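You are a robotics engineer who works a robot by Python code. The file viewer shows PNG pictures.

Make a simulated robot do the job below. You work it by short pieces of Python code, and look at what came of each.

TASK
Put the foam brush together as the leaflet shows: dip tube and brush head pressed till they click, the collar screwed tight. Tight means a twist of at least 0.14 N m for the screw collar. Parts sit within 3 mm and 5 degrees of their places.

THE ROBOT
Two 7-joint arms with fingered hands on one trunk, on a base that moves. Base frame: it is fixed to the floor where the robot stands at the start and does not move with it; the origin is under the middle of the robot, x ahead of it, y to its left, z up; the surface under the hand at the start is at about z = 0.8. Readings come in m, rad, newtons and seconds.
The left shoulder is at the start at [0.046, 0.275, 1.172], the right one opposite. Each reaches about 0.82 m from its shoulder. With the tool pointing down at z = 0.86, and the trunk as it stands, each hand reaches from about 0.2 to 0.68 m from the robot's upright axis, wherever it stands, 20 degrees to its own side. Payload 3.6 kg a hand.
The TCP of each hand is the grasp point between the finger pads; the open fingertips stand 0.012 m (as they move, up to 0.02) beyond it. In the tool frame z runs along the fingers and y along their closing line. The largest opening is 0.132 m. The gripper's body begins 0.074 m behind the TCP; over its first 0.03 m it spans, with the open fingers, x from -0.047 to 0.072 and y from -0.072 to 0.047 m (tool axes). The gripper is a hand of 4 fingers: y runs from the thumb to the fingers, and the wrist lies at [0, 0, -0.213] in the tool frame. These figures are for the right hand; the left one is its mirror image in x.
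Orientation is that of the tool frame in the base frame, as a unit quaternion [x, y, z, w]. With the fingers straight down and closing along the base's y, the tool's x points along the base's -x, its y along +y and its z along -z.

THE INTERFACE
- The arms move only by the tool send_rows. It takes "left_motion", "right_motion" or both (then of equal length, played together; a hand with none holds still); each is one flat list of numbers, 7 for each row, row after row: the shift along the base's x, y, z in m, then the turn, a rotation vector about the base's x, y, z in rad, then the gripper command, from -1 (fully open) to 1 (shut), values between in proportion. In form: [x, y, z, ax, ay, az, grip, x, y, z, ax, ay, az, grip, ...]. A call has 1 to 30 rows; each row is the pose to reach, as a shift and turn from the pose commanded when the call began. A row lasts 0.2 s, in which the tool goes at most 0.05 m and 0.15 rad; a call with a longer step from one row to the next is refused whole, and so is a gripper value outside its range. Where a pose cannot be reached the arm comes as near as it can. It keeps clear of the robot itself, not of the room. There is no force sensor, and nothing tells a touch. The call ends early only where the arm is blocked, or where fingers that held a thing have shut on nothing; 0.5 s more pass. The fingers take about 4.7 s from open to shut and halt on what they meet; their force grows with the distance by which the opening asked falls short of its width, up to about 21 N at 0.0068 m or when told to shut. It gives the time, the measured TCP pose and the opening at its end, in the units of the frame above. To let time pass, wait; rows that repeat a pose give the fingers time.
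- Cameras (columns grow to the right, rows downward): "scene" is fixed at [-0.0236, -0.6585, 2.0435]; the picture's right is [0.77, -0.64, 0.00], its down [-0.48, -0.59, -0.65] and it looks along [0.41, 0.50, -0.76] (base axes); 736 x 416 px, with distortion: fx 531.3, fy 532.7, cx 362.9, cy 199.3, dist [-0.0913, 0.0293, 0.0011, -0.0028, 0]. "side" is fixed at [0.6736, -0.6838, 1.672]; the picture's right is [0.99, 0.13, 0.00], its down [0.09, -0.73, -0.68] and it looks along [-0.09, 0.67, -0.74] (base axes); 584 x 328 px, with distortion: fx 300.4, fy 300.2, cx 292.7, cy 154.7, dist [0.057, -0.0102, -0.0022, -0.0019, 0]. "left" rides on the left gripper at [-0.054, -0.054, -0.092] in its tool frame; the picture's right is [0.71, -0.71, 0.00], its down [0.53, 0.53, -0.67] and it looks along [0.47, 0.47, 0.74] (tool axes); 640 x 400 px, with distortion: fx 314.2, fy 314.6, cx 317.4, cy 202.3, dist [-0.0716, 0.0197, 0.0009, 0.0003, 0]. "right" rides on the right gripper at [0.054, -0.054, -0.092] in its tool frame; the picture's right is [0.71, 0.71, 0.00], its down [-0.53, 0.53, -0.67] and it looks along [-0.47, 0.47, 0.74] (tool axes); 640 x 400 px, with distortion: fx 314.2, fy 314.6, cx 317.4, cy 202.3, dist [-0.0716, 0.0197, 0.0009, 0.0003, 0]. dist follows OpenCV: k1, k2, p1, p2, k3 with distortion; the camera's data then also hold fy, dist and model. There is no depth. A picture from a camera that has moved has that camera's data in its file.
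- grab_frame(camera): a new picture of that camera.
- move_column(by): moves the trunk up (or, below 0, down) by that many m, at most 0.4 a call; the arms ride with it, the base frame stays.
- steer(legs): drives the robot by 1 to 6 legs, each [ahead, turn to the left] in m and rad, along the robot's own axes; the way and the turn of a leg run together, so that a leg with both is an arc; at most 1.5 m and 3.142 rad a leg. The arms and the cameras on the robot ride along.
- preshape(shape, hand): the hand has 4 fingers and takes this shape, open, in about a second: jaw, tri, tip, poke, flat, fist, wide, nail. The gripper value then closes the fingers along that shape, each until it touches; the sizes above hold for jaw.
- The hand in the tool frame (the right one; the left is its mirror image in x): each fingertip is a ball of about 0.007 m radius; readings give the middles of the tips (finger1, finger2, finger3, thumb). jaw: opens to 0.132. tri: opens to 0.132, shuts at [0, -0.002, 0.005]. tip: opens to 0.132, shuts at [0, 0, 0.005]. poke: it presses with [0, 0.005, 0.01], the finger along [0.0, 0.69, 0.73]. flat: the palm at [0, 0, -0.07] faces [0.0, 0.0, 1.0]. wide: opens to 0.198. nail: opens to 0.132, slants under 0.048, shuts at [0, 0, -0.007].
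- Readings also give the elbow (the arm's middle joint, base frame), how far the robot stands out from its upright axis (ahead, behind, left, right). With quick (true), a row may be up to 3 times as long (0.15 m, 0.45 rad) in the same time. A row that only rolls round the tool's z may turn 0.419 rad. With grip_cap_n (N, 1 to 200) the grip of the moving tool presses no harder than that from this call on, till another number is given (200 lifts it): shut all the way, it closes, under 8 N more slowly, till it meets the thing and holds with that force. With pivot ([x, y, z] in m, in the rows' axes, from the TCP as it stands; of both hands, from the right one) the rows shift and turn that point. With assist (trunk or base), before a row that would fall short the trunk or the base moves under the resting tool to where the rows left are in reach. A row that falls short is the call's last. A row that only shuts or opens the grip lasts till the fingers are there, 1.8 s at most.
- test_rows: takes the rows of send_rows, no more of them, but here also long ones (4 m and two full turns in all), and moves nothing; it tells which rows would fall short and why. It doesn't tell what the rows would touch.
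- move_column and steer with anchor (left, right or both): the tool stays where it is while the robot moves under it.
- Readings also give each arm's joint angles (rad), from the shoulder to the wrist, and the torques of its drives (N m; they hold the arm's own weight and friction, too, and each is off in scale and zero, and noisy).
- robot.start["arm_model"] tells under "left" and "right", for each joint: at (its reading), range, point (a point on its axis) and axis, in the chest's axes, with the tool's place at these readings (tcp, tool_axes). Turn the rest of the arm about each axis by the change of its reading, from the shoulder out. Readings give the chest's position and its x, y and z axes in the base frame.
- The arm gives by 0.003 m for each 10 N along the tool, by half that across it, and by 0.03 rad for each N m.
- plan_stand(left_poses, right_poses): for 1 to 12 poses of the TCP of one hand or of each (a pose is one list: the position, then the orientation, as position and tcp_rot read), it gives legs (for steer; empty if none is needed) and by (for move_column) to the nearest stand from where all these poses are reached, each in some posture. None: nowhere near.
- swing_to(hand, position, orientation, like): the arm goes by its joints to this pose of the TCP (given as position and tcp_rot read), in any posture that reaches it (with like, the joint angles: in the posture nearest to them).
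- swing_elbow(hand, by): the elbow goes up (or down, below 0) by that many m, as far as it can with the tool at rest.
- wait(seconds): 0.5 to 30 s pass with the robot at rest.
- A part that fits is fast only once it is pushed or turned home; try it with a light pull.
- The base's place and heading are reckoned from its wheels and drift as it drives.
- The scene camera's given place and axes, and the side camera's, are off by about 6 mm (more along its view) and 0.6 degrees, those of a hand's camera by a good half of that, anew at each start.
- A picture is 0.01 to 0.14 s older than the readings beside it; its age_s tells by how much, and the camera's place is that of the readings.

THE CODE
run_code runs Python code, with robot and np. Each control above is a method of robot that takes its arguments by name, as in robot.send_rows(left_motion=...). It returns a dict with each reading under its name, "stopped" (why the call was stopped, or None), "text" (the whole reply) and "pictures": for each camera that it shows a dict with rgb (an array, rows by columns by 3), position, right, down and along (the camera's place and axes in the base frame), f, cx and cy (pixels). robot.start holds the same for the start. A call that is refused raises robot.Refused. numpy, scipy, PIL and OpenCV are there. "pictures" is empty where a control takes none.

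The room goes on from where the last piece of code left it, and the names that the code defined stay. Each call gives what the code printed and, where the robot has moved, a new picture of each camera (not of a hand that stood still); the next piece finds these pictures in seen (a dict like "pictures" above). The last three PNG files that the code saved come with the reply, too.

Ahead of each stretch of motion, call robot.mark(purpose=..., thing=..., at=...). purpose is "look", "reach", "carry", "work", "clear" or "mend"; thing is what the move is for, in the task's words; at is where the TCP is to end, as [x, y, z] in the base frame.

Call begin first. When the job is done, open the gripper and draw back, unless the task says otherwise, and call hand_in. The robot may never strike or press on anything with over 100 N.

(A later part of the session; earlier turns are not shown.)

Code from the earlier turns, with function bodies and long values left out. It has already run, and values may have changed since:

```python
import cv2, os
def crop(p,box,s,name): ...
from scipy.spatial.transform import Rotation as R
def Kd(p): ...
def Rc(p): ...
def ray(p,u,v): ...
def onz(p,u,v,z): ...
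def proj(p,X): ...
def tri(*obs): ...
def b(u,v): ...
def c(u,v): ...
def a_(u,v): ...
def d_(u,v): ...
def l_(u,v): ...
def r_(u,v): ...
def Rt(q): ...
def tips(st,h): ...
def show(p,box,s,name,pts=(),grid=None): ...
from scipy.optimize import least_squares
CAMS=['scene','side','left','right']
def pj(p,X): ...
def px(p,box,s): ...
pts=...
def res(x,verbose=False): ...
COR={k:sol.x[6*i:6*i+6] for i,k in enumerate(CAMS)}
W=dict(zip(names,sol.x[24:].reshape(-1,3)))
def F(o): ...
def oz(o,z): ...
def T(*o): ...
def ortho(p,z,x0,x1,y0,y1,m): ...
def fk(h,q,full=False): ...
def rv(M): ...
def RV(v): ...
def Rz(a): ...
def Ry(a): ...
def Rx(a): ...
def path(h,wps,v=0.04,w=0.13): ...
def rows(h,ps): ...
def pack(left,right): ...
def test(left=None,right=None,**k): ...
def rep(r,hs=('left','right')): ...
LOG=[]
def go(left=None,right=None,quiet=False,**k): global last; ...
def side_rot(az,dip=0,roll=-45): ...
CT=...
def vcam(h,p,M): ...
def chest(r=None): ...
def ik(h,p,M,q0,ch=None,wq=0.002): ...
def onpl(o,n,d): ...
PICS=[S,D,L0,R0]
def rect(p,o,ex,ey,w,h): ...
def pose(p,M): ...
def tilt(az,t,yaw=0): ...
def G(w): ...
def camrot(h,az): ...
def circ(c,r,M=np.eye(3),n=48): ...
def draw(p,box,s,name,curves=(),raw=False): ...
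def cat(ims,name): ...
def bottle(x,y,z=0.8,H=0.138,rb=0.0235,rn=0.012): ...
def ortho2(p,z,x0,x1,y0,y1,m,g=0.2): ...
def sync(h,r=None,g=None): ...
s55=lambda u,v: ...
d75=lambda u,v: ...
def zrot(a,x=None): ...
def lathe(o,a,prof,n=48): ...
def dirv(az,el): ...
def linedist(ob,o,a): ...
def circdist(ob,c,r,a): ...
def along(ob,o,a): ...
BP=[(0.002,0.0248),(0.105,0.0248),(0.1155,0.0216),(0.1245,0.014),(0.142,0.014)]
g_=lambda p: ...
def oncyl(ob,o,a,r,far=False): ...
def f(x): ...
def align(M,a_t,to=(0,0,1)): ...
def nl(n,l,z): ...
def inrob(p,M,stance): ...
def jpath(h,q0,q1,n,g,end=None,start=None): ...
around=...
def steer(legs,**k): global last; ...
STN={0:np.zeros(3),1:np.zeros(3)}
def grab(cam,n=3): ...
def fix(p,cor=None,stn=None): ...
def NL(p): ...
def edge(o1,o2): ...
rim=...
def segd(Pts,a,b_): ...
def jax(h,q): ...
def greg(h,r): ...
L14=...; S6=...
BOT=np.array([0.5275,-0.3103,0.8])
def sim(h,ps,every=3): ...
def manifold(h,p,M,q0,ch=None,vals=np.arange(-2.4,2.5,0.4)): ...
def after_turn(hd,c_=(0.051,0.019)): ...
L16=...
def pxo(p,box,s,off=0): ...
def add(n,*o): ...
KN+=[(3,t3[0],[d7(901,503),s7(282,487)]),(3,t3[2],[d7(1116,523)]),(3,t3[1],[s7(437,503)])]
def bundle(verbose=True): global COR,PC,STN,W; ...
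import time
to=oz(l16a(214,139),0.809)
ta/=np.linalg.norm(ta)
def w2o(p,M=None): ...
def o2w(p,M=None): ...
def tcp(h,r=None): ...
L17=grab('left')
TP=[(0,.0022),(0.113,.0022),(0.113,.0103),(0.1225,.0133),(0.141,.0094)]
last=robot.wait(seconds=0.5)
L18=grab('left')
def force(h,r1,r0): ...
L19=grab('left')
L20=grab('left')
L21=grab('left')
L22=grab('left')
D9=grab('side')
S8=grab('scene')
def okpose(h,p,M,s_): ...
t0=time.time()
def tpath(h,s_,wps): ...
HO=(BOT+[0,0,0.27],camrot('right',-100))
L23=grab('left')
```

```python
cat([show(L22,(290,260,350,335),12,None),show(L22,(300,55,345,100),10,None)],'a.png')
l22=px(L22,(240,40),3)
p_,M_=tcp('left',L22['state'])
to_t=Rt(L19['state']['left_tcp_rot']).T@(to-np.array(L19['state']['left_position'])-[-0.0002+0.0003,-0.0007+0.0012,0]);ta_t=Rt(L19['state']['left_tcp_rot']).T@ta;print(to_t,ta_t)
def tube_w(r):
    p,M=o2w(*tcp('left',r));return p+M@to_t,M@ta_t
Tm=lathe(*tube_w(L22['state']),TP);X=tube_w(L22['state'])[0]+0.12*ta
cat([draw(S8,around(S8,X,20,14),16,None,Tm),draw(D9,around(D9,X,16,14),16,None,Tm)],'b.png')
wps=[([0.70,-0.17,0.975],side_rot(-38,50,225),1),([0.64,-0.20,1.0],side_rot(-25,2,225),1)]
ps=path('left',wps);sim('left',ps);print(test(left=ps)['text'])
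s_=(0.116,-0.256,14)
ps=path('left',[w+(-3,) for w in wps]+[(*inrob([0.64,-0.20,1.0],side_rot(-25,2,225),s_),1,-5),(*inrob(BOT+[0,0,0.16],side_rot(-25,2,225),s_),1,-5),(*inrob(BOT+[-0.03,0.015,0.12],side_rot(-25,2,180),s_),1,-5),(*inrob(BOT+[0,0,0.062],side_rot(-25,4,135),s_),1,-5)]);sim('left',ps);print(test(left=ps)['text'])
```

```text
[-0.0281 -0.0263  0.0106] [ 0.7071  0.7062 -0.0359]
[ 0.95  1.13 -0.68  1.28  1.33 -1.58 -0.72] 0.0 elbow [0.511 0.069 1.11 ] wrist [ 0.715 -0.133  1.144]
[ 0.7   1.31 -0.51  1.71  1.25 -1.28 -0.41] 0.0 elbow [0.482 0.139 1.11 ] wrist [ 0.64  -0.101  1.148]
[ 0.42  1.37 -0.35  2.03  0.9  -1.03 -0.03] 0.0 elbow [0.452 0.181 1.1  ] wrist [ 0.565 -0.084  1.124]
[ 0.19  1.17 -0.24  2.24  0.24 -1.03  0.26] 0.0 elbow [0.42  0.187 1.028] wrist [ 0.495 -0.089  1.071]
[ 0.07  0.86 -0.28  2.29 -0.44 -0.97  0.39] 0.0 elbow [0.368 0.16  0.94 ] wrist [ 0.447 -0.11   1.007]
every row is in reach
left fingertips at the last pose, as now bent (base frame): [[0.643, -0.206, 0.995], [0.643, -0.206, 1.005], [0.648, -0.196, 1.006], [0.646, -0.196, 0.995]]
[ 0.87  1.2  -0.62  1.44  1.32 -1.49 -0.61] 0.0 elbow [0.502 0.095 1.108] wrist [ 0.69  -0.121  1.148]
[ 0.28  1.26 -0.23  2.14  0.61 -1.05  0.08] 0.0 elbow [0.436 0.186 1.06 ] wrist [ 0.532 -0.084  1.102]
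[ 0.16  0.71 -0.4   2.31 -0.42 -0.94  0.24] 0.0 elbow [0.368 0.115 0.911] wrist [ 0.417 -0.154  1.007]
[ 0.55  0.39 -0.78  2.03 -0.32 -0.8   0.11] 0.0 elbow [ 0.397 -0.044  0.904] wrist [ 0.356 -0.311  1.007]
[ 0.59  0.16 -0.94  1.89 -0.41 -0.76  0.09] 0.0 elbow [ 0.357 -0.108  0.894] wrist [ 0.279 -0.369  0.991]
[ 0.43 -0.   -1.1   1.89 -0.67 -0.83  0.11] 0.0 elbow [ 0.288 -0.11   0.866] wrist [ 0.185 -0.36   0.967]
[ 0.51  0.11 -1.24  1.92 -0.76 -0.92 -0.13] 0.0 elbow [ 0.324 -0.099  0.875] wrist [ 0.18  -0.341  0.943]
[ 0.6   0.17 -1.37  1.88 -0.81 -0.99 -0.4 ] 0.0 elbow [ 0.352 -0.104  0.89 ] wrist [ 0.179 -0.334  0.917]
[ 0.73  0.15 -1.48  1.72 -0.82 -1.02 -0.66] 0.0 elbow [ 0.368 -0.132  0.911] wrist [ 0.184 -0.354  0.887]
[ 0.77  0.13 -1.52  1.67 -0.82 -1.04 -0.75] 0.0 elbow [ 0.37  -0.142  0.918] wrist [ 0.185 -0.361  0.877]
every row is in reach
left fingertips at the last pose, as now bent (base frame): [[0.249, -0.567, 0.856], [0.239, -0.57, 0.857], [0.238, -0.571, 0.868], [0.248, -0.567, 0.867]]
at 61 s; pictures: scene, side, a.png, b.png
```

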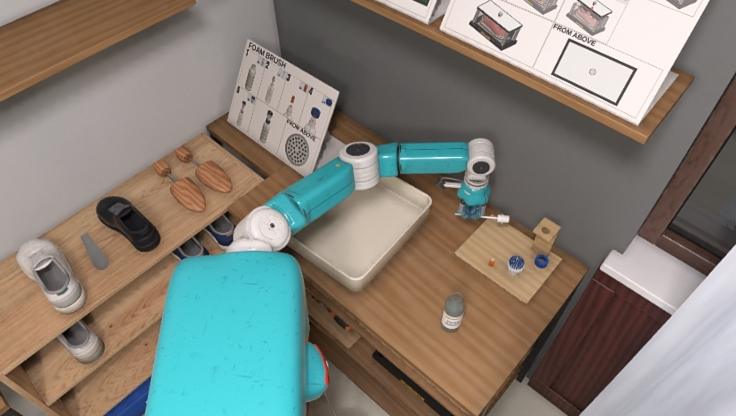

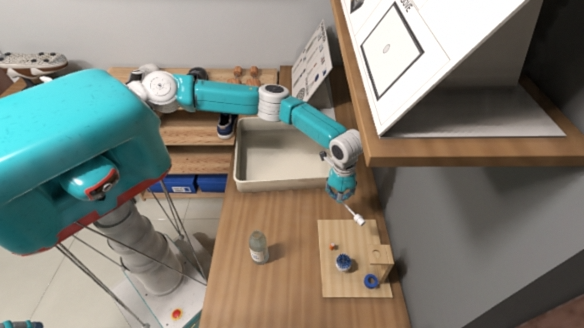

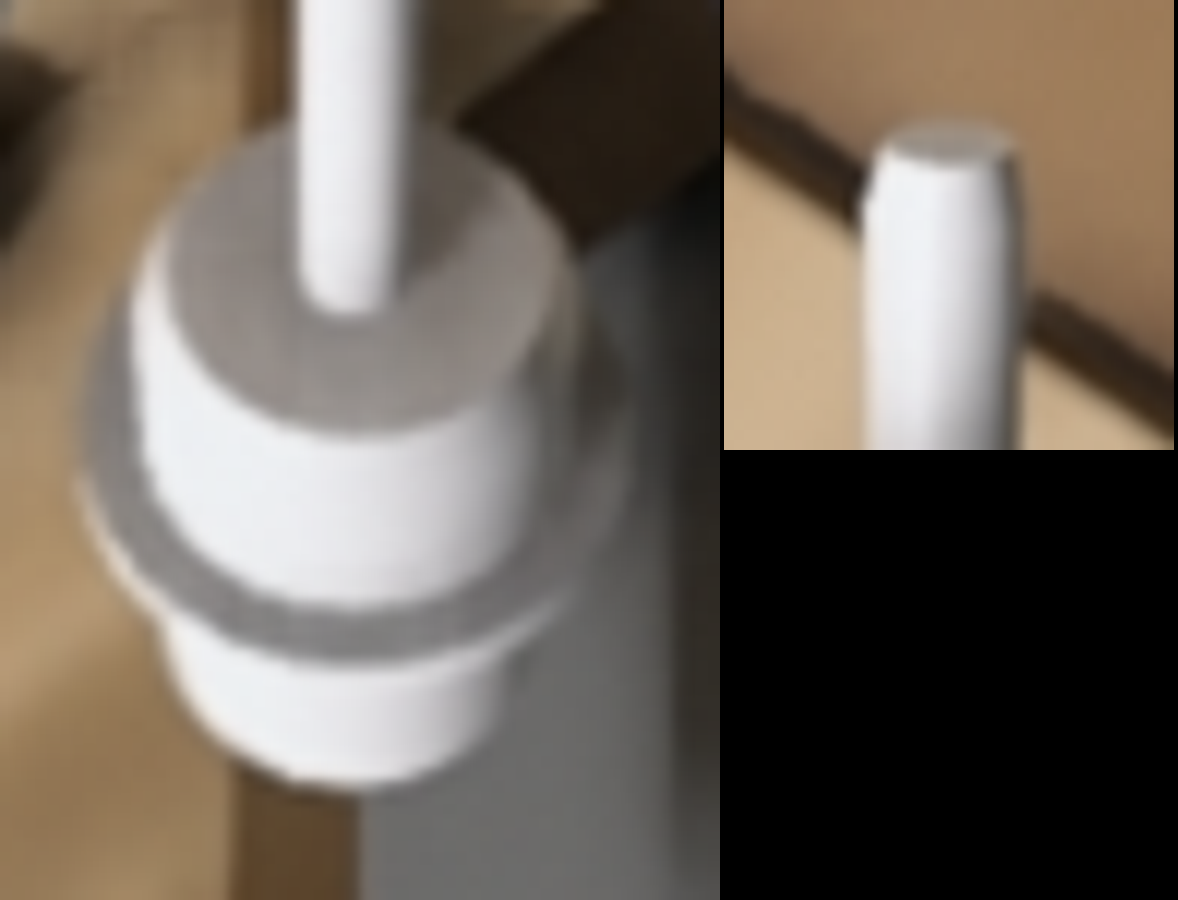

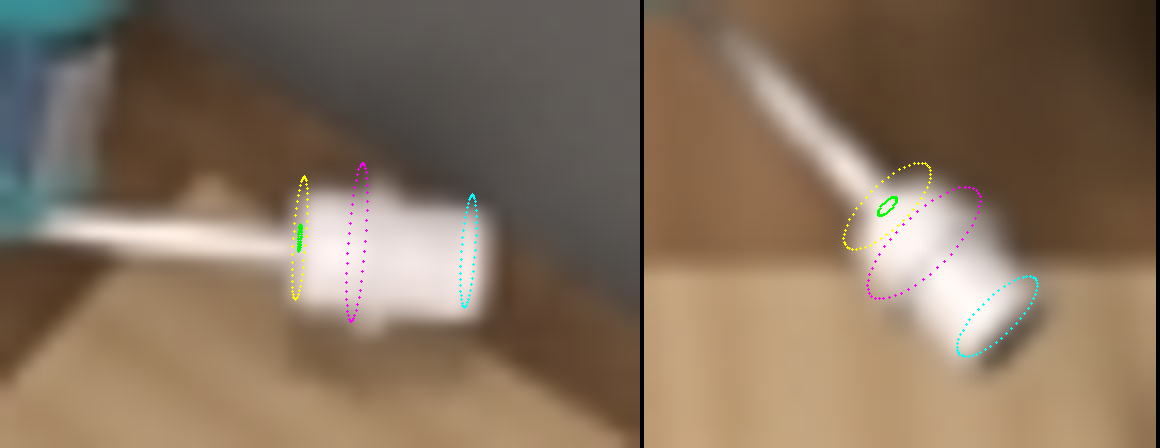

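```python
A1=([0.67,-0.19,0.99],side_rot(-40,60,225))
ps=path('left',[A1+(1,-3),(*inrob(*A1,s_),1,-9),(*inrob(BOT+[0,0,0.20],side_rot(-25,2,225),s_),1,-6),(*inrob(BOT+[0,0,0.16],side_rot(-25,2,225),s_),1,-3),(*inrob(BOT+[-0.03,0.015,0.12],side_rot(-25,2,180),s_),1,-3),(*inrob(BOT+[0,0,0.062],side_rot(-25,4,135),s_),1,-3)]);sim('left',ps);print(test(left=ps)['text'])
```

```text
[ 0.91  1.17 -0.64  1.42  1.33 -1.56 -0.6 ] 0.0 elbow [0.507 0.084 1.111] wrist [ 0.69  -0.135  1.156]
[ 0.79  1.23 -0.53  1.95  1.18 -1.39 -0.18] 0.0 elbow [0.495 0.112 1.104] wrist [ 0.568 -0.159  1.174]
[ 1.02  0.9  -0.71  1.9   1.1  -1.47 -0.21] 0.0 elbow [ 0.517 -0.002  1.083] wrist [ 0.511 -0.276  1.174]
[ 1.23  0.54 -0.84  1.62  1.08 -1.43 -0.36] 0.0 elbow [ 0.497 -0.128  1.087] wrist [ 0.459 -0.401  1.174]
[ 1.26  0.31 -0.89  1.55  0.92 -1.27 -0.37] 0.0 elbow [ 0.46  -0.189  1.072] wrist [ 0.385 -0.455  1.156]
[ 0.92  0.21 -1.01  1.97  0.09 -1.18  0.04] 0.0 elbow [ 0.415 -0.159  0.967] wrist [ 0.264 -0.381  1.074]
[ 0.67  0.08 -1.21  1.95 -0.6  -1.04  0.3 ] 0.0 elbow [ 0.348 -0.139  0.903] wrist [ 0.185 -0.36   0.994]
[ 0.68  0.14 -1.32  1.91 -0.7  -1.04  0.21] 0.0 elbow [ 0.36  -0.127  0.904] wrist [ 0.182 -0.35   0.954]
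[ 0.84  0.19 -1.55  1.85 -0.76 -1.16 -0.27] 0.0 elbow [ 0.392 -0.143  0.935] wrist [ 0.18  -0.339  0.911]
[ 0.96  0.13 -1.69  1.67 -0.72 -1.19 -0.57] 0.0 elbow [ 0.393 -0.177  0.959] wrist [ 0.185 -0.361  0.877]
every row is in reach
left fingertips at the last pose, as now bent (base frame): [[0.249, -0.567, 0.856], [0.239, -0.57, 0.857], [0.238, -0.571, 0.868], [0.248, -0.567, 0.867]]
at 61 s; pictures: scene, side
```

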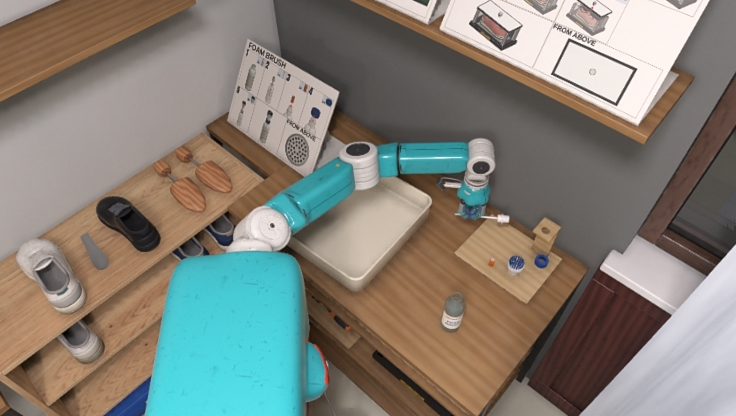

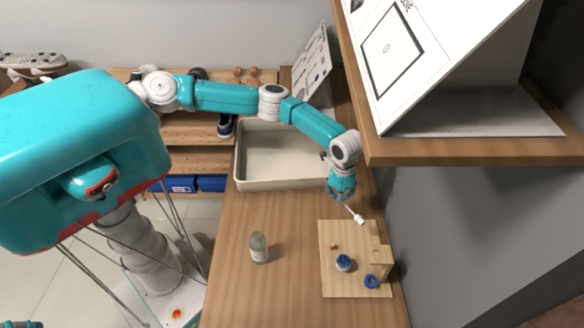

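```python
robot.mark(purpose='carry',thing='dip tube',at=[0.5275,-0.3103,0.965])
go(left=path('left',[A1+(1,0.025)]),quiet=True)
if not last['stopped']:
    steer([[0.0,float(np.radians(34))],[0.11,float(np.radians(14.6))]],anchor='left')
    CUR=5;STN[5]=STN[4].copy();sync('left');sync('right')
    print(NL(np.array([*last['robot x, y, heading'][:2],0])),np.degrees(last['robot x, y, heading'][2]))
    L24=grab('left');R10=grab('right');S9=grab('scene');D10=grab('side')
    draw(R10,(0,0,640,400),2.4,'a.png',[[W[n] for n in W]]+lathe(BOT+[0,0,.002],[0,0,1],BP))
    draw(L24,(0,0,640,400),2.4,'b.png',[[W[n] for n in W]]+lathe(BOT+[0,0,.002],[0,0,1],BP))
```

```text
t 71.1 stopped None
left [ 0.6646 -0.1909  0.9909] err [-0.0054 -0.0009  0.0009] rot err [-0.0025 -0.0001  0.0013] w 0.0042
  q [1.335, 0.316, -0.887, 1.412, 1.1, -1.382, -0.49] tau [16.96, 3.17, 6.26, 1.86, -0.07, 0.6, 0.09] elbow [0.4087, 0.0958, 1.0977]
  tips [[-0.0081, 0.0001, 0.0046], [0.0001, 0.0073, 0.0051], [0.0083, -0.0004, 0.0051], [-0.0005, -0.0067, 0.0047]]
right [ 0.5868 -0.3505  1.1325] err [-0.0107  0.0453 -0.0015] rot err [ 0.0004 -0.0033 -0.002 ] w 0.1321
  q [1.552, 0.942, -0.834, 1.772, -1.319, 1.991, 2.806] tau [13.04, 3.43, 5.44, -0.31, -0.12, -0.09, -0.02] elbow [0.5308, -0.6068, 1.224]
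  tips [[0.072, 0.0003, 0.0047], [-0.0003, 0.0716, 0.0056], [-0.072, -0.0005, 0.0049], [-0.0004, -0.0727, 0.0046]]
base [0.1311, -0.2505, 0.227] chest [0.1357, -0.2527, 1.1484] [0.0286, 0.0064, 0.9996] [-0.425, 0.25]
[ 0.0954 -0.2662  0.    ] 13.006141949469688
at 71 s; pictures: scene, right, left, side, a.png, b.png
```

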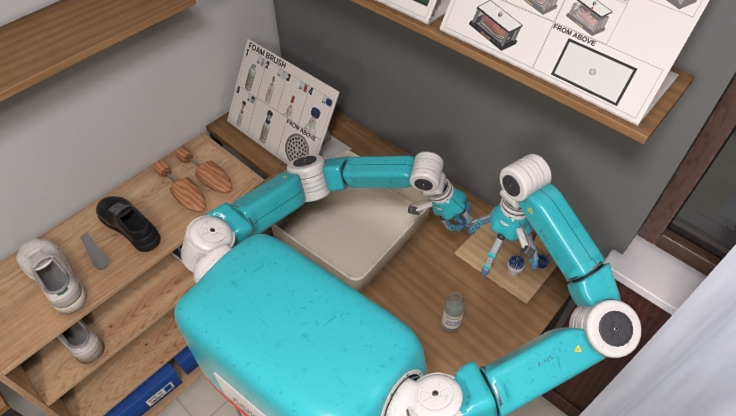

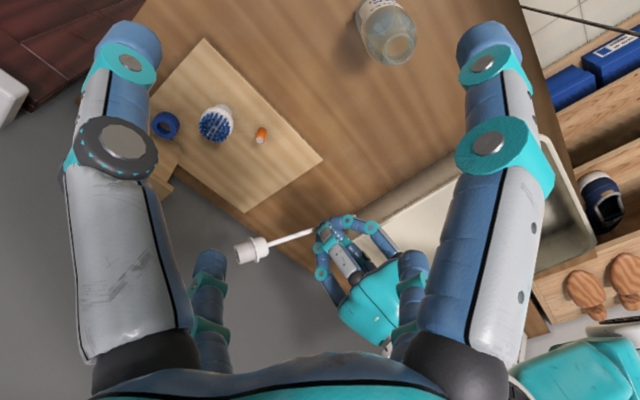

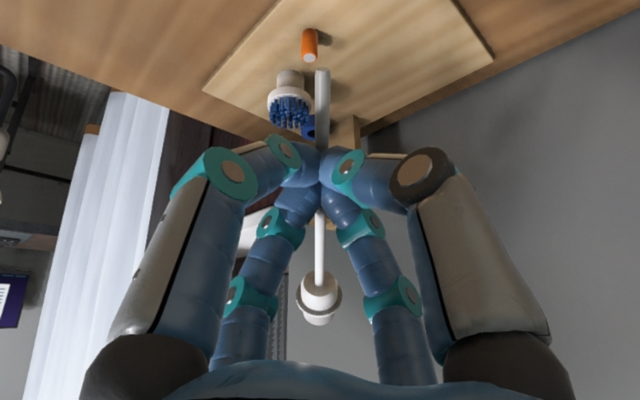

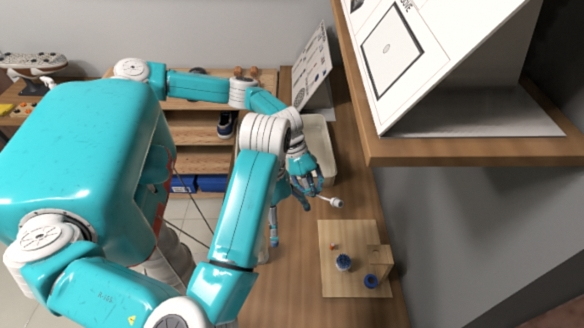

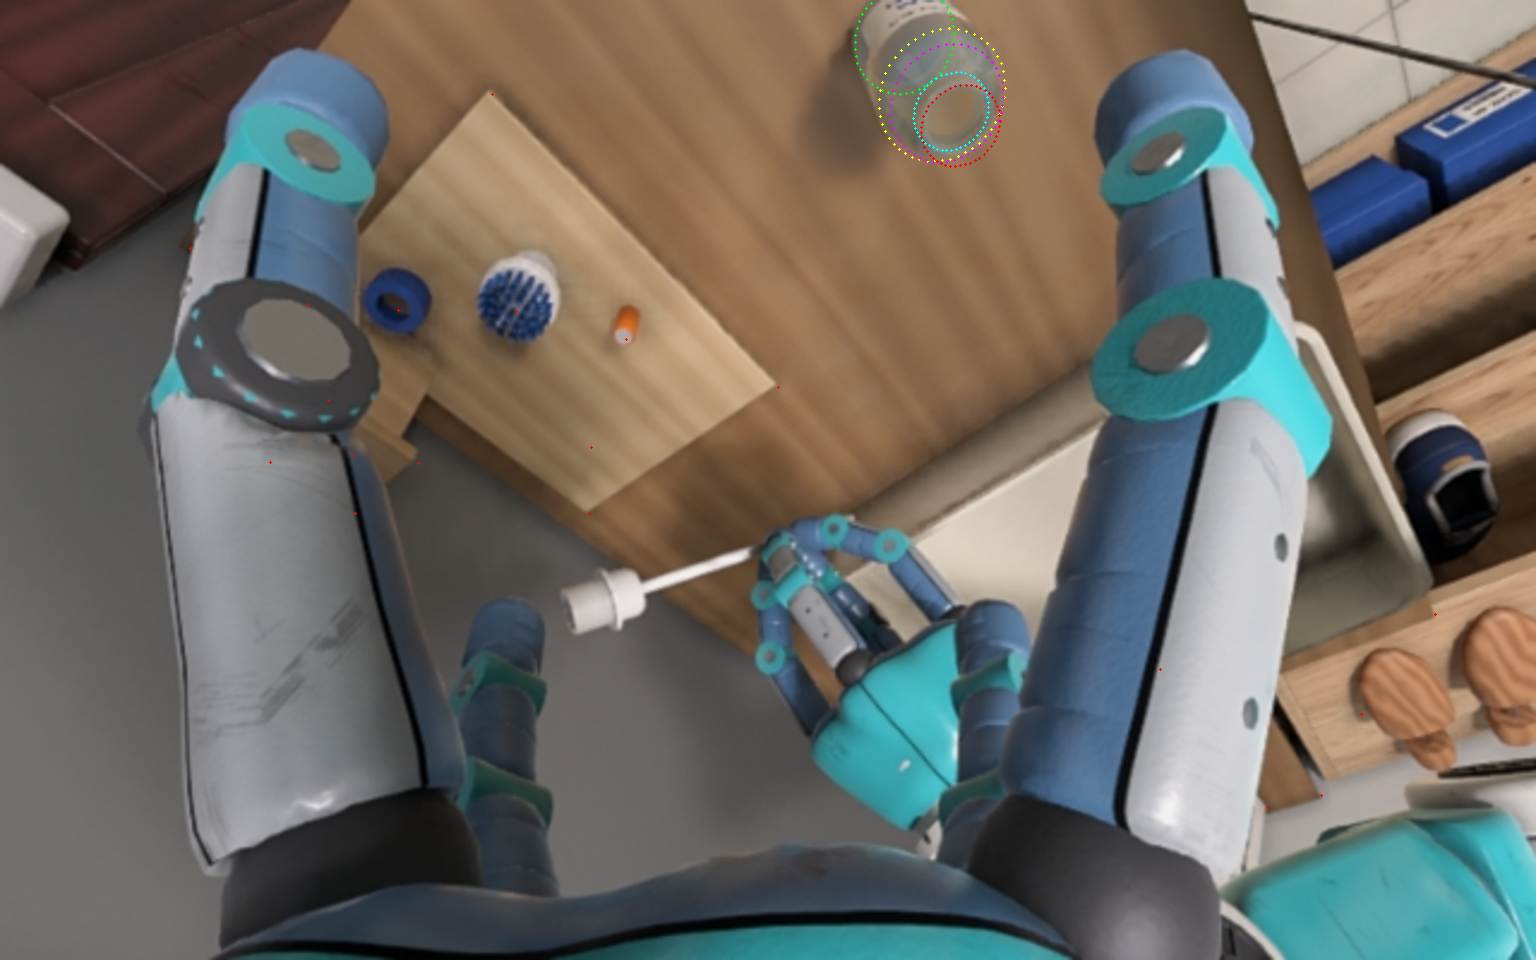

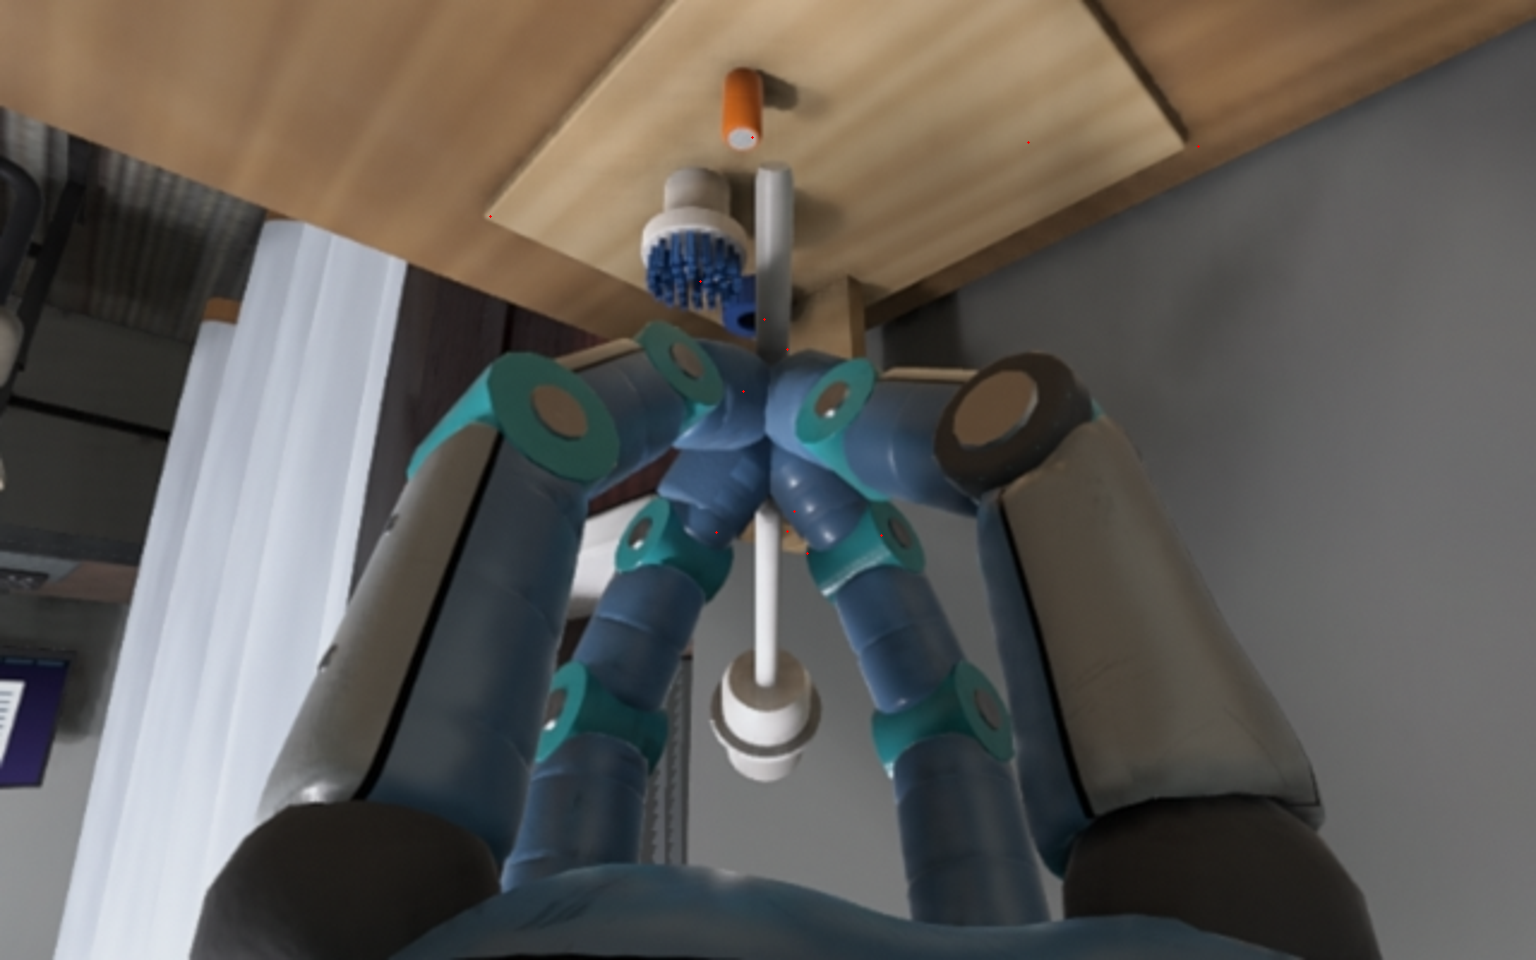

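```python
cat([draw(R10,(225,215,335,275),9,None,lathe(*tube_w(last),TP)),show(R10,(345,0,430,80),6,None)],'a.png')
cat([show(R10,(145,30,335,220),4.5,None),show(L24,(195,15,505,150),2.3,None)],'b.png')
```

```text
at 71 s; pictures: a.png, b.png
```

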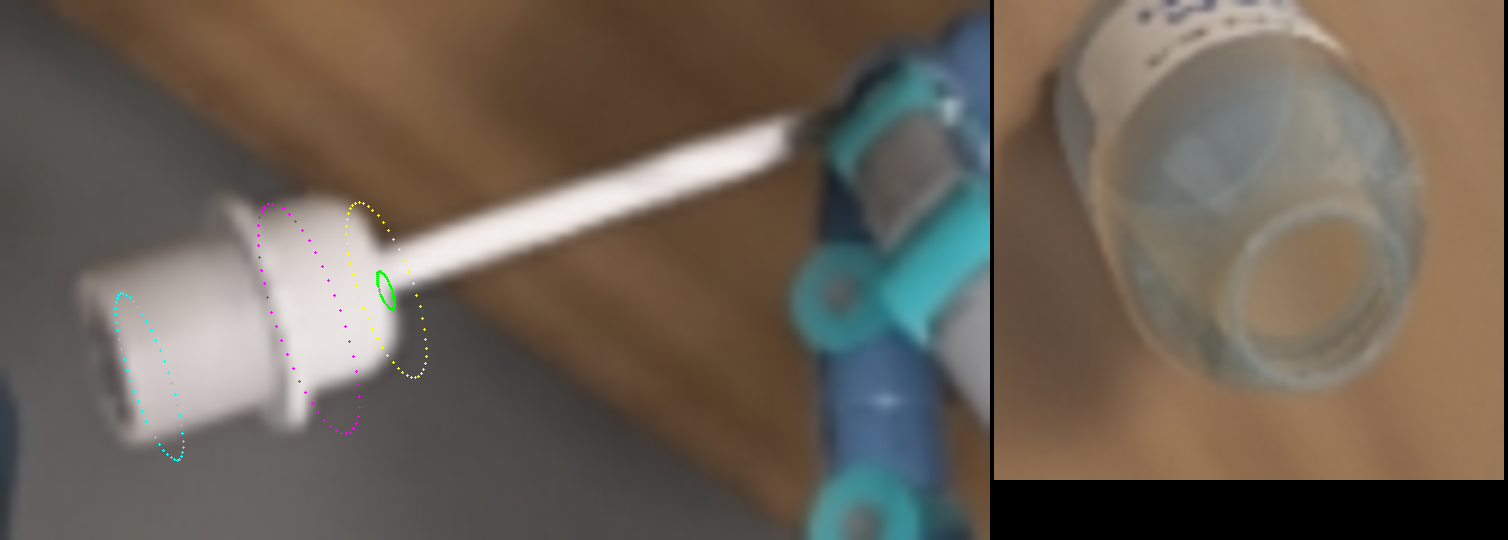

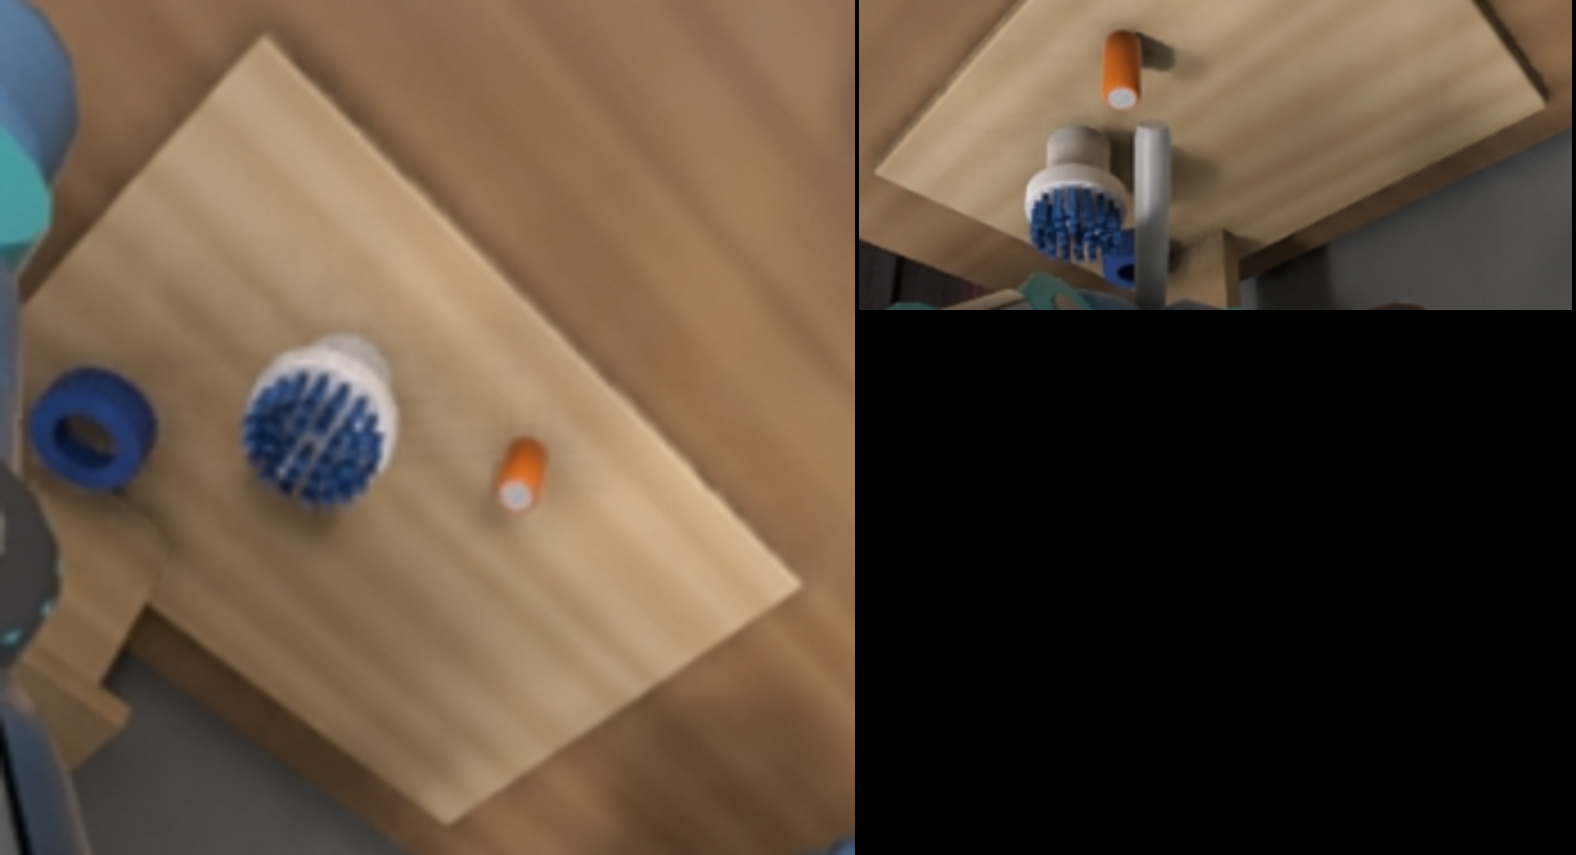

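```python
L25=grab('left');R11=grab('right')
def tcp_of(p):
    h=p['cam'];M=R.from_matrix(Rc(p)@CT[h][1].T).as_matrix();return np.array(p['position'])-M@CT[h][0],M
def shift(p,q,box):
    g=lambda p:cv2.cvtColor(p['rgb'][box[1]:box[3],box[0]:box[2]],cv2.COLOR_RGB2GRAY).astype(np.float32)
    a,b_=g(p),g(q);w=cv2.createHanningWindow(a.shape[::-1],cv2.CV_32F);return np.round(cv2.phaseCorrelate(a,b_,w)[0],2)
for p,q,box in((L24,L25,(190,0,305,130)),(R10,R11,(160,30,335,220))):
    print(tcp_of(p)[0],tcp_of(q)[0],rv(tcp_of(p)[1]@tcp_of(q)[1].T),shift(p,q,box),tcp(p['cam'])[0])
for p in (L14,L16,L17,L18,L19,L20,L21,L22): print(tcp_of(p)[0]-tcp('left',p['state'])[0],rv(tcp_of(p)[1]@tcp('left',p['state'])[1].T))
cat([draw(R11,(145,30,335,220),4.5,None,[[W[n] for n in W]])],'a.png');draw(L25,(195,15,505,150),5,'b.png',[[W[n] for n in W]]);
```

```text
[ 0.6655 -0.1905  0.99  ] [ 0.6655 -0.1905  0.99  ] [0. 0. 0.] [0.01 0.53] [ 0.6646 -0.1909  0.9909]
[ 0.5879 -0.35    1.1334] [ 0.5879 -0.35    1.1334] [0. 0. 0.] [0.03 0.03] [ 0.5868 -0.3505  1.1325]
[ 0.0003 -0.0012 -0.0015] [-0.0003 -0.0026  0.0001]
[ 0.0017 -0.     -0.0015] [ 0.0011 -0.0007  0.0015]
[-0.0006 -0.001  -0.0007] [-0.0004 -0.0016  0.0003]
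[-0.0005 -0.001  -0.0006] [ 0.0021 -0.003   0.0009]
[-0.0018  0.0005 -0.0008] [ 0.0033 -0.0041 -0.0015]
[ 0.0002  0.0005 -0.0006] [ 0.002  -0.0066 -0.001 ]
[ 0.0005  0.0016 -0.0014] [ 0.0046 -0.002  -0.0015]
[ 0.0008  0.0002 -0.0024] [ 0.0011 -0.0017 -0.0016]
at 71 s; pictures: a.png, b.png
```

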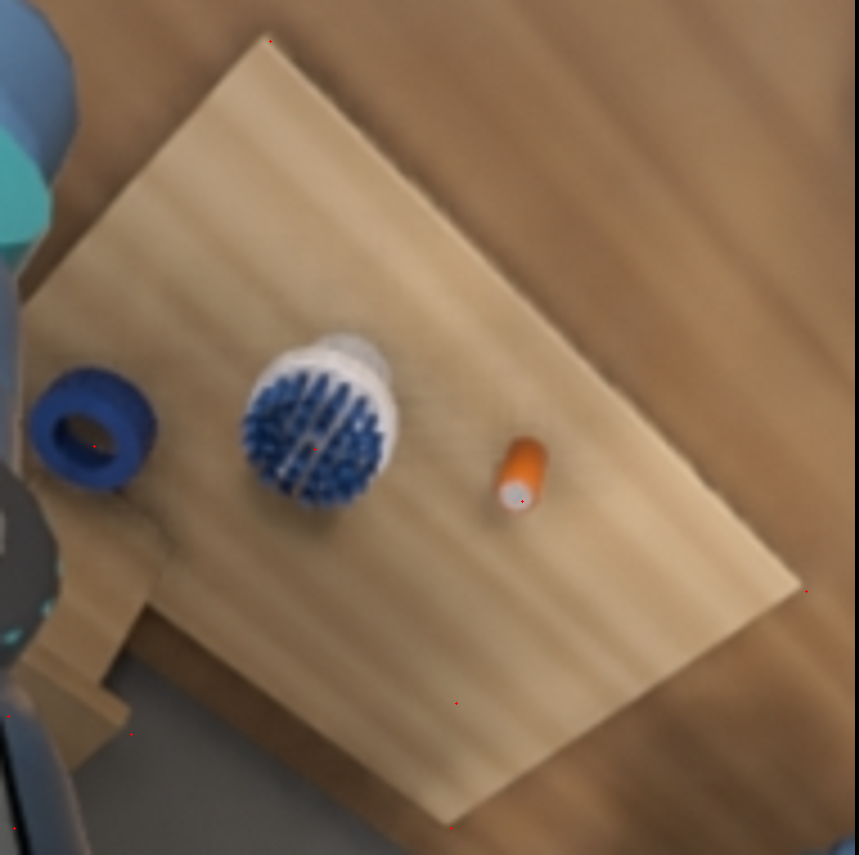

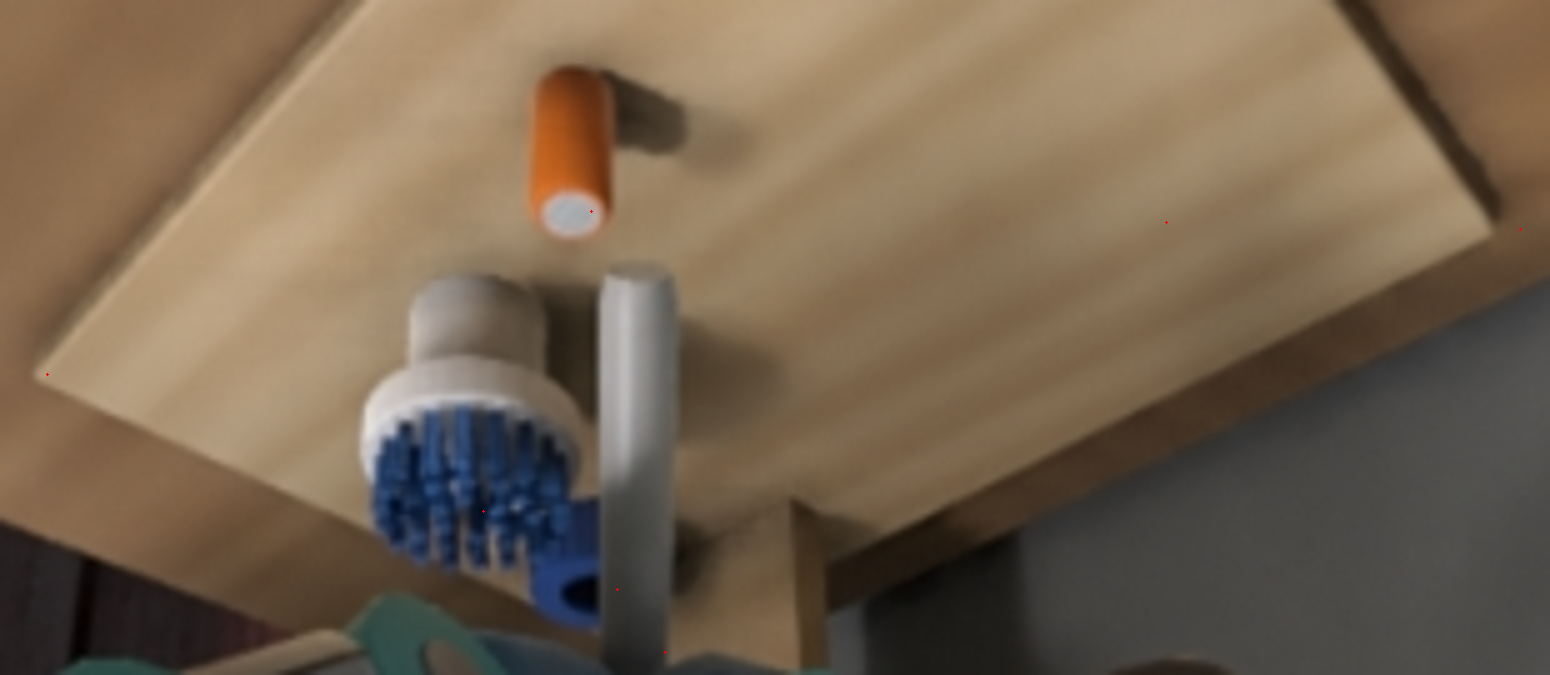

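```python
r10=px(R10,(145,30),4.5);l25=px(L25,(195,15),5);r10a=px(R10,(225,215),9);r10b=pxo(R10,(345,0),6,994)
add('board NR',r10(266,33),l25(35,374));add('board NL',r10(803,585));add('board FL',r10(447,827),l25(1495,231));add('orange top',r10(516,495),l25(571,214));add('collar top',r10(87,439));add('brush top',r10(309,446))
def bundle(verbose=True):
    global COR,STN,W,PC
    names=[n for n in pts if len(pts[n])>1];sk=[k for k in STN if k]
    pics={id(o[0]):o[0] for n in names for o in pts[n]};pics.update({id(o[0]):o[0] for _,_,ob in KN for o in ob})
    hp=[k for k,p in pics.items() if p['cam'] in('left','right')]
    n0=24+3*len(sk);n1=n0+6*len(hp)
    def un(x):
        cor={k:x[6*i:6*i+6] for i,k in enumerate(CAMS)};stn={0:np.zeros(3),**{k:x[24+3*i:27+3*i] for i,k in enumerate(sk)}}
        return cor,stn,{k:x[n0+6*i:n0+6*i+6] for i,k in enumerate(hp)},x[n1:].reshape(-1,3)
    def res(x,vb=False):
        cor,stn,pc,X=un(x);r=[]
        Fq={k:fix(p,{p['cam']:cor[p['cam']]+pc.get(k,0)},stn) for k,p in pics.items()}
        for k in CAMS:
            s=1 if k in('scene','side') else .55
            r+=list(cor[k][:3]/(0.009*s))+list(cor[k][3:]/(np.array([.006,.006,.012])*s))
        for k in hp: r+=list(pc[k]/[.0025,.0025,.0025,.001,.001,.001])
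        for k in sk: r+=list((stn[k]-stn[k-1])/[.002,.002,.004])
        for k,Xk,obs in KN:
            Xw=RV([0,0,stn[k][2]])@Xk+[*stn[k][:2],0]
            e=np.ravel([(pj(Fq[id(p)],Xw)[0]-[u,v])/(3 if p['cam'] in('left','right') else 0.8) for p,u,v in obs]);r+=list(e)
        for i,n in enumerate(names):
            e=np.ravel([(pj(Fq[id(p)],X[i])[0]-[u,v])/0.35 for p,u,v in pts[n]]);r+=list(e)
            if vb and n[:4] not in('leaf','tabl','shel','labe'): print(n,X[i],NL(X[i])[:2],np.abs(e*.35).max().round(1))
        zb=np.array([X[i,2] for i,n in enumerate(names) if n.startswith('board')]);r+=list((zb-zb.mean())/0.0002)
        return np.array(r)
    x0=np.r_[np.concatenate([COR[k] for k in CAMS]),np.ravel([STN[k] for k in sk]),np.zeros(6*len(hp)),np.ravel([T(*pts[n])[0] for n in names])]
    s=least_squares(res,x0,loss='soft_l1',x_scale=0.003,max_nfev=25)
    res(s.x,verbose);COR,STN,PC,X=un(s.x);W=dict(zip(names,X));print(COR,STN)
    print({[n for n,v in globals().items() if v is pics[k]][0]:PC[k].round(4) for k in hp})
bundle()
for h in CT:
    Z=[(tcp(h,p['state'])[1].T@(p['position']-tcp(h,p['state'])[0]),tcp(h,p['state'])[1].T@Rc(p)) for p in PICS if p['cam']==h and 'state' in p]
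    CT[h]=(np.median([z[0] for z in Z],0),R.from_matrix([z[1] for z in Z]).mean().as_matrix());print(CT[h])
print('neck',oz(r10b(1316,294),0.943),T(r10b(1316,294),px(S6,around(S6,nl(.48,-.38,.87),25,32),9)(746-484,170)))
l22a=px(L22,(290,260),12);l22b=pxo(L22,(300,55),10,724)
as25=lambda o:(L25,o[1],o[2])
J_=T(as25(l22a(350,272)),r10a(358,281));print('junction',J_)
p_,M_=o2w(*tcp('left'));print('junction in tool',M_.T@(J_[0]-p_),'was',to_t+.113*ta_t)
```

```text
orange top [ 0.7385 -0.2584  0.8334] [ 0.6959 -0.3575] 0.4
board FL [ 0.8758 -0.1393  0.8054] [ 0.8483 -0.2585] 0.4
tube end [ 0.8272 -0.1922  0.8097] [ 0.7929 -0.3041] 0.4
board NL [ 0.6887 -0.1641  0.8054] [ 0.6596 -0.2573] 0.4
board FR [ 0.9079 -0.3754  0.8054] [ 0.8476 -0.4967] 0.3
board NR [ 0.7199 -0.4011  0.8055] [ 0.6579 -0.4963] 0.9
stand hole [ 0.8416 -0.3242  0.9425] [ 0.789  -0.4369] 0.3
stand FL [ 0.8762 -0.2958  0.9416] [ 0.8272 -0.4135] 0.7
stand FR [ 0.8827 -0.3437  0.9424] [ 0.827  -0.4618] 0.1
stand NR [ 0.8246 -0.3519  0.9419] [ 0.7683 -0.462 ] 0.6
brush top [ 0.7702 -0.3127  0.8534] [ 0.7199 -0.4156] 0.4
collar top [ 0.8486 -0.3446  0.8228] [ 0.7931 -0.458 ] 0.5
stand NL [ 0.8184 -0.3022  0.9421] [ 0.7691 -0.4119] 1.2
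{'scene': array([-0.0099, -0.0114,  0.0067, -0.0014,  0.0023, -0.0036]), 'side': array([ 0.0013, -0.0043,  0.0002,  0.005 , -0.0016, -0.0044]), 'left': array([-0.0009, -0.0011, -0.0046,  0.0003, -0.0003,  0.0053]), 'right': array([-0.005 ,  0.0012, -0.0036,  0.0021, -0.0018, -0.0008])} {0: array([0., 0., 0.]), 1: array([ 0.0007, -0.0005,  0.0051]), 2: array([ 0.0001, -0.0003,  0.003 ]), 3: array([-0.0005, -0.0001,  0.0009]), 4: array([-0.0005,  0.0008,  0.0019]), 5: array([-0.0006,  0.0018,  0.0028])}
{'L1': array([-0.0001,  0.0003, -0.0015, -0.0002, -0.0001,  0.0006]), 'R0': array([-0.0011,  0.0012,  0.0001,  0.0005, -0.0002, -0.0001]), 'L16': array([ 0.0005,  0.0011,  0.0017,  0.0001, -0.    , -0.0002]), 'L14': array([ 0.0017,  0.0008, -0.0016,  0.0001, -0.0002,  0.0005]), 'R2': array([-0.0014, -0.    , -0.0009, -0.0001,  0.0002, -0.    ]), 'R6': array([ 0.0003, -0.0003, -0.0002, -0.0001,  0.0001, -0.0001]), 'R10': array([ 0.0011, -0.0005,  0.0002, -0.0002, -0.0002,  0.0002]), 'L25': array([-0.0003,  0.    ,  0.0008,  0.0002,  0.0003, -0.0005]), 'L0': array([-0.0069, -0.0106, -0.0009, -0.    ,  0.0002, -0.0001]), 'L2': array([-0.0007,  0.0023,  0.0002,  0.0013,  0.0003,  0.0002]), 'L5': array([ 0.0017, -0.0008,  0.0001, -0.0003, -0.0007, -0.0003]), 'L7': array([-0.0001, -0.001 ,  0.0001, -0.0007,  0.0001, -0.    ])}
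(array([-0.0542, -0.054 , -0.091 ]), array([[ 0.7071,  0.5257,  0.473 ],
       [-0.7071,  0.5262,  0.4723],
       [-0.0006, -0.6684,  0.7438]]))
(array([ 0.0537, -0.0541, -0.0935]), array([[ 0.7076, -0.525 , -0.473 ],
       [ 0.7066,  0.5269,  0.4723],
       [ 0.0012, -0.6684,  0.7438]]))
neck [ 0.5278 -0.3102  0.943 ] (array([ 0.5275, -0.3097,  0.9396]), [0.0007, 0.0007])
junction (array([ 0.7206, -0.2314,  1.018 ]), [0.0006, 0.0006])
junction in tool [0.0546 0.052  0.0123] was [0.0518 0.0535 0.0065]
at 71 s; pictures: none, as the robot has not moved
```

```python
BOT=np.array([0.5277,-0.3100,0.8015])
to_t=np.array([-0.028,-0.027,0.010]);ta_t=np.array([0.0535,0.0525,0.0095])-to_t;ta_t/=np.linalg.norm(ta_t)
MH=align(side_rot(-25,0,225),ta_t);Bo=w2o(BOT);PH=Bo+[0,0,0.1405+0.012]-MH@to_t;print(Bo,PH)
wl=[([0.58,-0.27,1.02],side_rot(-30,20,225),1,0.025),(PH,MH,1,0.02)]
def simq(h,ps,q,every=3):
    for i,(p,M,g) in enumerate(ps):
        q,e,pp=ik(h,p,M,q)
        if i%every==0 or i==len(ps)-1: print(q.round(2),round(e,4),'elbow',pp[3].round(3),'to rim',round(segd(rim,pp[2],pp[3]),3),round(segd(rim,pp[4],pp[5]),3))
ps=path('left',wl+[(PH+[0,0,-0.025],MH,1),(Bo+[-0.05,0.02,0.12],side_rot(-25,2,180),1),(Bo+[0,0,0.058],side_rot(-25,5,135),1)])
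simq('left',ps,np.array(last['left_joint angles']),4)
Q=manifold('left',*tcp('left'),last['left_joint angles'],vals=[-1.2,-1.4,-1.6])
simq('left',ps,Q[1],4)
```

```text
[ 0.5274 -0.3133  0.8015] [ 0.5186 -0.3089  0.9929]
[ 1.27  0.34 -0.89  1.57  0.98 -1.33 -0.36] 0.0 elbow [0.402 0.107 1.079] to rim 0.218 0.258
[ 1.02  0.27 -0.96  1.99  0.31 -1.24  0.03] 0.0 elbow [0.368 0.102 0.999] to rim 0.133 0.166
[ 0.75  0.13 -1.2   2.05 -0.47 -1.15  0.26] 0.0 elbow [0.31  0.064 0.92 ] to rim 0.069 0.079
[ 0.7   0.16 -1.39  1.99 -0.75 -1.14  0.23] 0.0 elbow [0.291 0.071 0.906] to rim 0.073 0.069
[ 0.78  0.21 -1.57  2.02 -0.79 -1.28 -0.12] 0.0 elbow [0.306 0.085 0.921] to rim 0.071 0.067
[ 0.91  0.17 -1.66  1.85 -0.74 -1.28 -0.37] 0.0 elbow [0.336 0.071 0.947] to rim 0.082 0.056
[ 0.99  0.12 -1.73  1.7  -0.68 -1.27 -0.56] 0.0 elbow [0.353 0.052 0.964] to rim 0.097 0.048
[ 1.53  0.44 -1.2   1.42  1.34 -1.14 -0.4 ] elbow [0.413 0.112 1.16 ]
[ 1.66  0.48 -1.4   1.42  1.49 -0.98 -0.37] elbow [0.412 0.11  1.2  ]
[ 1.79  0.49 -1.6   1.42  1.65 -0.83 -0.37] elbow [0.409 0.101 1.238]
[ 1.64  0.52 -1.4   1.58  1.3  -0.91 -0.15] 0.0 elbow [0.408 0.125 1.196] to rim 0.323 0.304
[ 1.38  0.46 -1.3   2.    0.36 -1.09  0.5 ] 0.0 elbow [0.403 0.13  1.113] to rim 0.252 0.243
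[ 1.15  0.24 -1.47  2.06 -0.38 -1.35  0.71] 0.0 elbow [0.385 0.081 1.02 ] to rim 0.156 0.145
[ 1.12  0.18 -1.68  1.99 -0.6  -1.45  0.62] 0.0 elbow [0.378 0.065 1.003] to rim 0.138 0.105
[ 1.21  0.14 -1.87  2.01 -0.59 -1.6   0.27] 0.0 elbow [0.39  0.05  1.022] to rim 0.158 0.101
[ 1.32  0.06 -1.97  1.84 -0.49 -1.55  0.02] 0.0 elbow [0.401 0.021 1.045] to rim 0.182 0.091
[ 1.38 -0.02 -2.05  1.69 -0.4  -1.51 -0.17] 0.0 elbow [ 0.404 -0.006  1.056] to rim 0.193 0.089
at 71 s; pictures: none, as the robot has not moved
```

```python
robot.mark(purpose='carry',thing='dip tube',at=PH.tolist())
last=robot.swing_elbow(hand='left',by=0.09);LOG.append(last);rep(last,['left'])
MR=camrot('right',-102)
pl=path('left',[([0.585,-0.265,0.995],side_rot(-31,24,225),1,0.025),(PH,MH,1,0.02)])
pr=path('right',[([0.565,-0.34,1.152],camrot('right',-114),G(0.10),-5),(Bo+[0,0,0.35],MR,G(0.06),-(len(pl)-5))])
t=test(left=pl,right=pr)['text'];print(len(pl),t)
if t.startswith('every') and not last['stopped']:
    go(left=pl,right=pr)
```

```text
t 72.3 stopped None
left [ 0.6643 -0.1904  0.9904] err [-0.0003  0.0005 -0.0005] rot err [0.0015 0.0004 0.0023] w 0.0042
  q [1.618, 0.469, -1.321, 1.426, 1.438, -1.049, -0.372] tau [17.21, 4.51, 7.62, -0.13, 0.03, 0.39, 0.05] elbow [0.4133, 0.1166, 1.1841]
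  tips [[-0.0079, 0.0004, 0.0037], [0.0001, 0.0073, 0.0051], [0.0083, -0.0004, 0.0051], [-0.0005, -0.0067, 0.0047]]
base [0.1312, -0.2504, 0.225] chest [0.1356, -0.2515, 1.1435] [0.0297, 0.0071, 0.9995] [-0.425, 0.25]
9 every row is in reach
left fingertips at the last pose, as now bent (base frame): [[0.52, -0.315, 0.987], [0.521, -0.315, 0.998], [0.526, -0.305, 0.998], [0.524, -0.305, 0.988]]
right fingertips at the last pose, as now bent (base frame): [[0.466, -0.353, 1.149], [0.488, -0.254, 1.149], [0.587, -0.275, 1.149], [0.567, -0.375, 1.149]]
t 75.1 stopped None
left [ 0.5201 -0.3073  0.9926] err [ 0.0015  0.0016 -0.0003] rot err [-0.0045  0.0015  0.0019] w 0.0036
  q [1.117, 0.178, -1.536, 2.032, -0.539, -1.41, 0.754] tau [11.73, 1.23, 6.29, 2.99, -0.46, 0.21, 0.08] elbow [0.3823, 0.0688, 1.0056]
  tips [[-0.0079, 0.0004, 0.0037], [0.0001, 0.0073, 0.0051], [0.0083, -0.0004, 0.0051], [-0.0005, -0.0067, 0.0047]]
right [ 0.5273 -0.3148  1.1539] err [-0.0001 -0.0015  0.0024] rot err [-0.0038 -0.0011  0.0018] w 0.0596
  q [1.817, 0.96, -1.073, 1.876, -1.112, 1.808, 2.62] tau [12.91, 2.54, 5.39, -1.78, -0.01, 0.07, -0.02] elbow [0.5154, -0.5909, 1.2899]
  tips [[0.0345, -0.0006, 0.0055], [-0.0004, 0.0361, 0.0049], [-0.0357, 0.0001, 0.0045], [0.0003, -0.0374, 0.0054]]
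base [0.1311, -0.2504, 0.225] chest [0.135, -0.2518, 1.1469] [0.0289, 0.0066, 0.9996] [-0.425, 0.25]
at 75 s; pictures: scene, right, left, side
```

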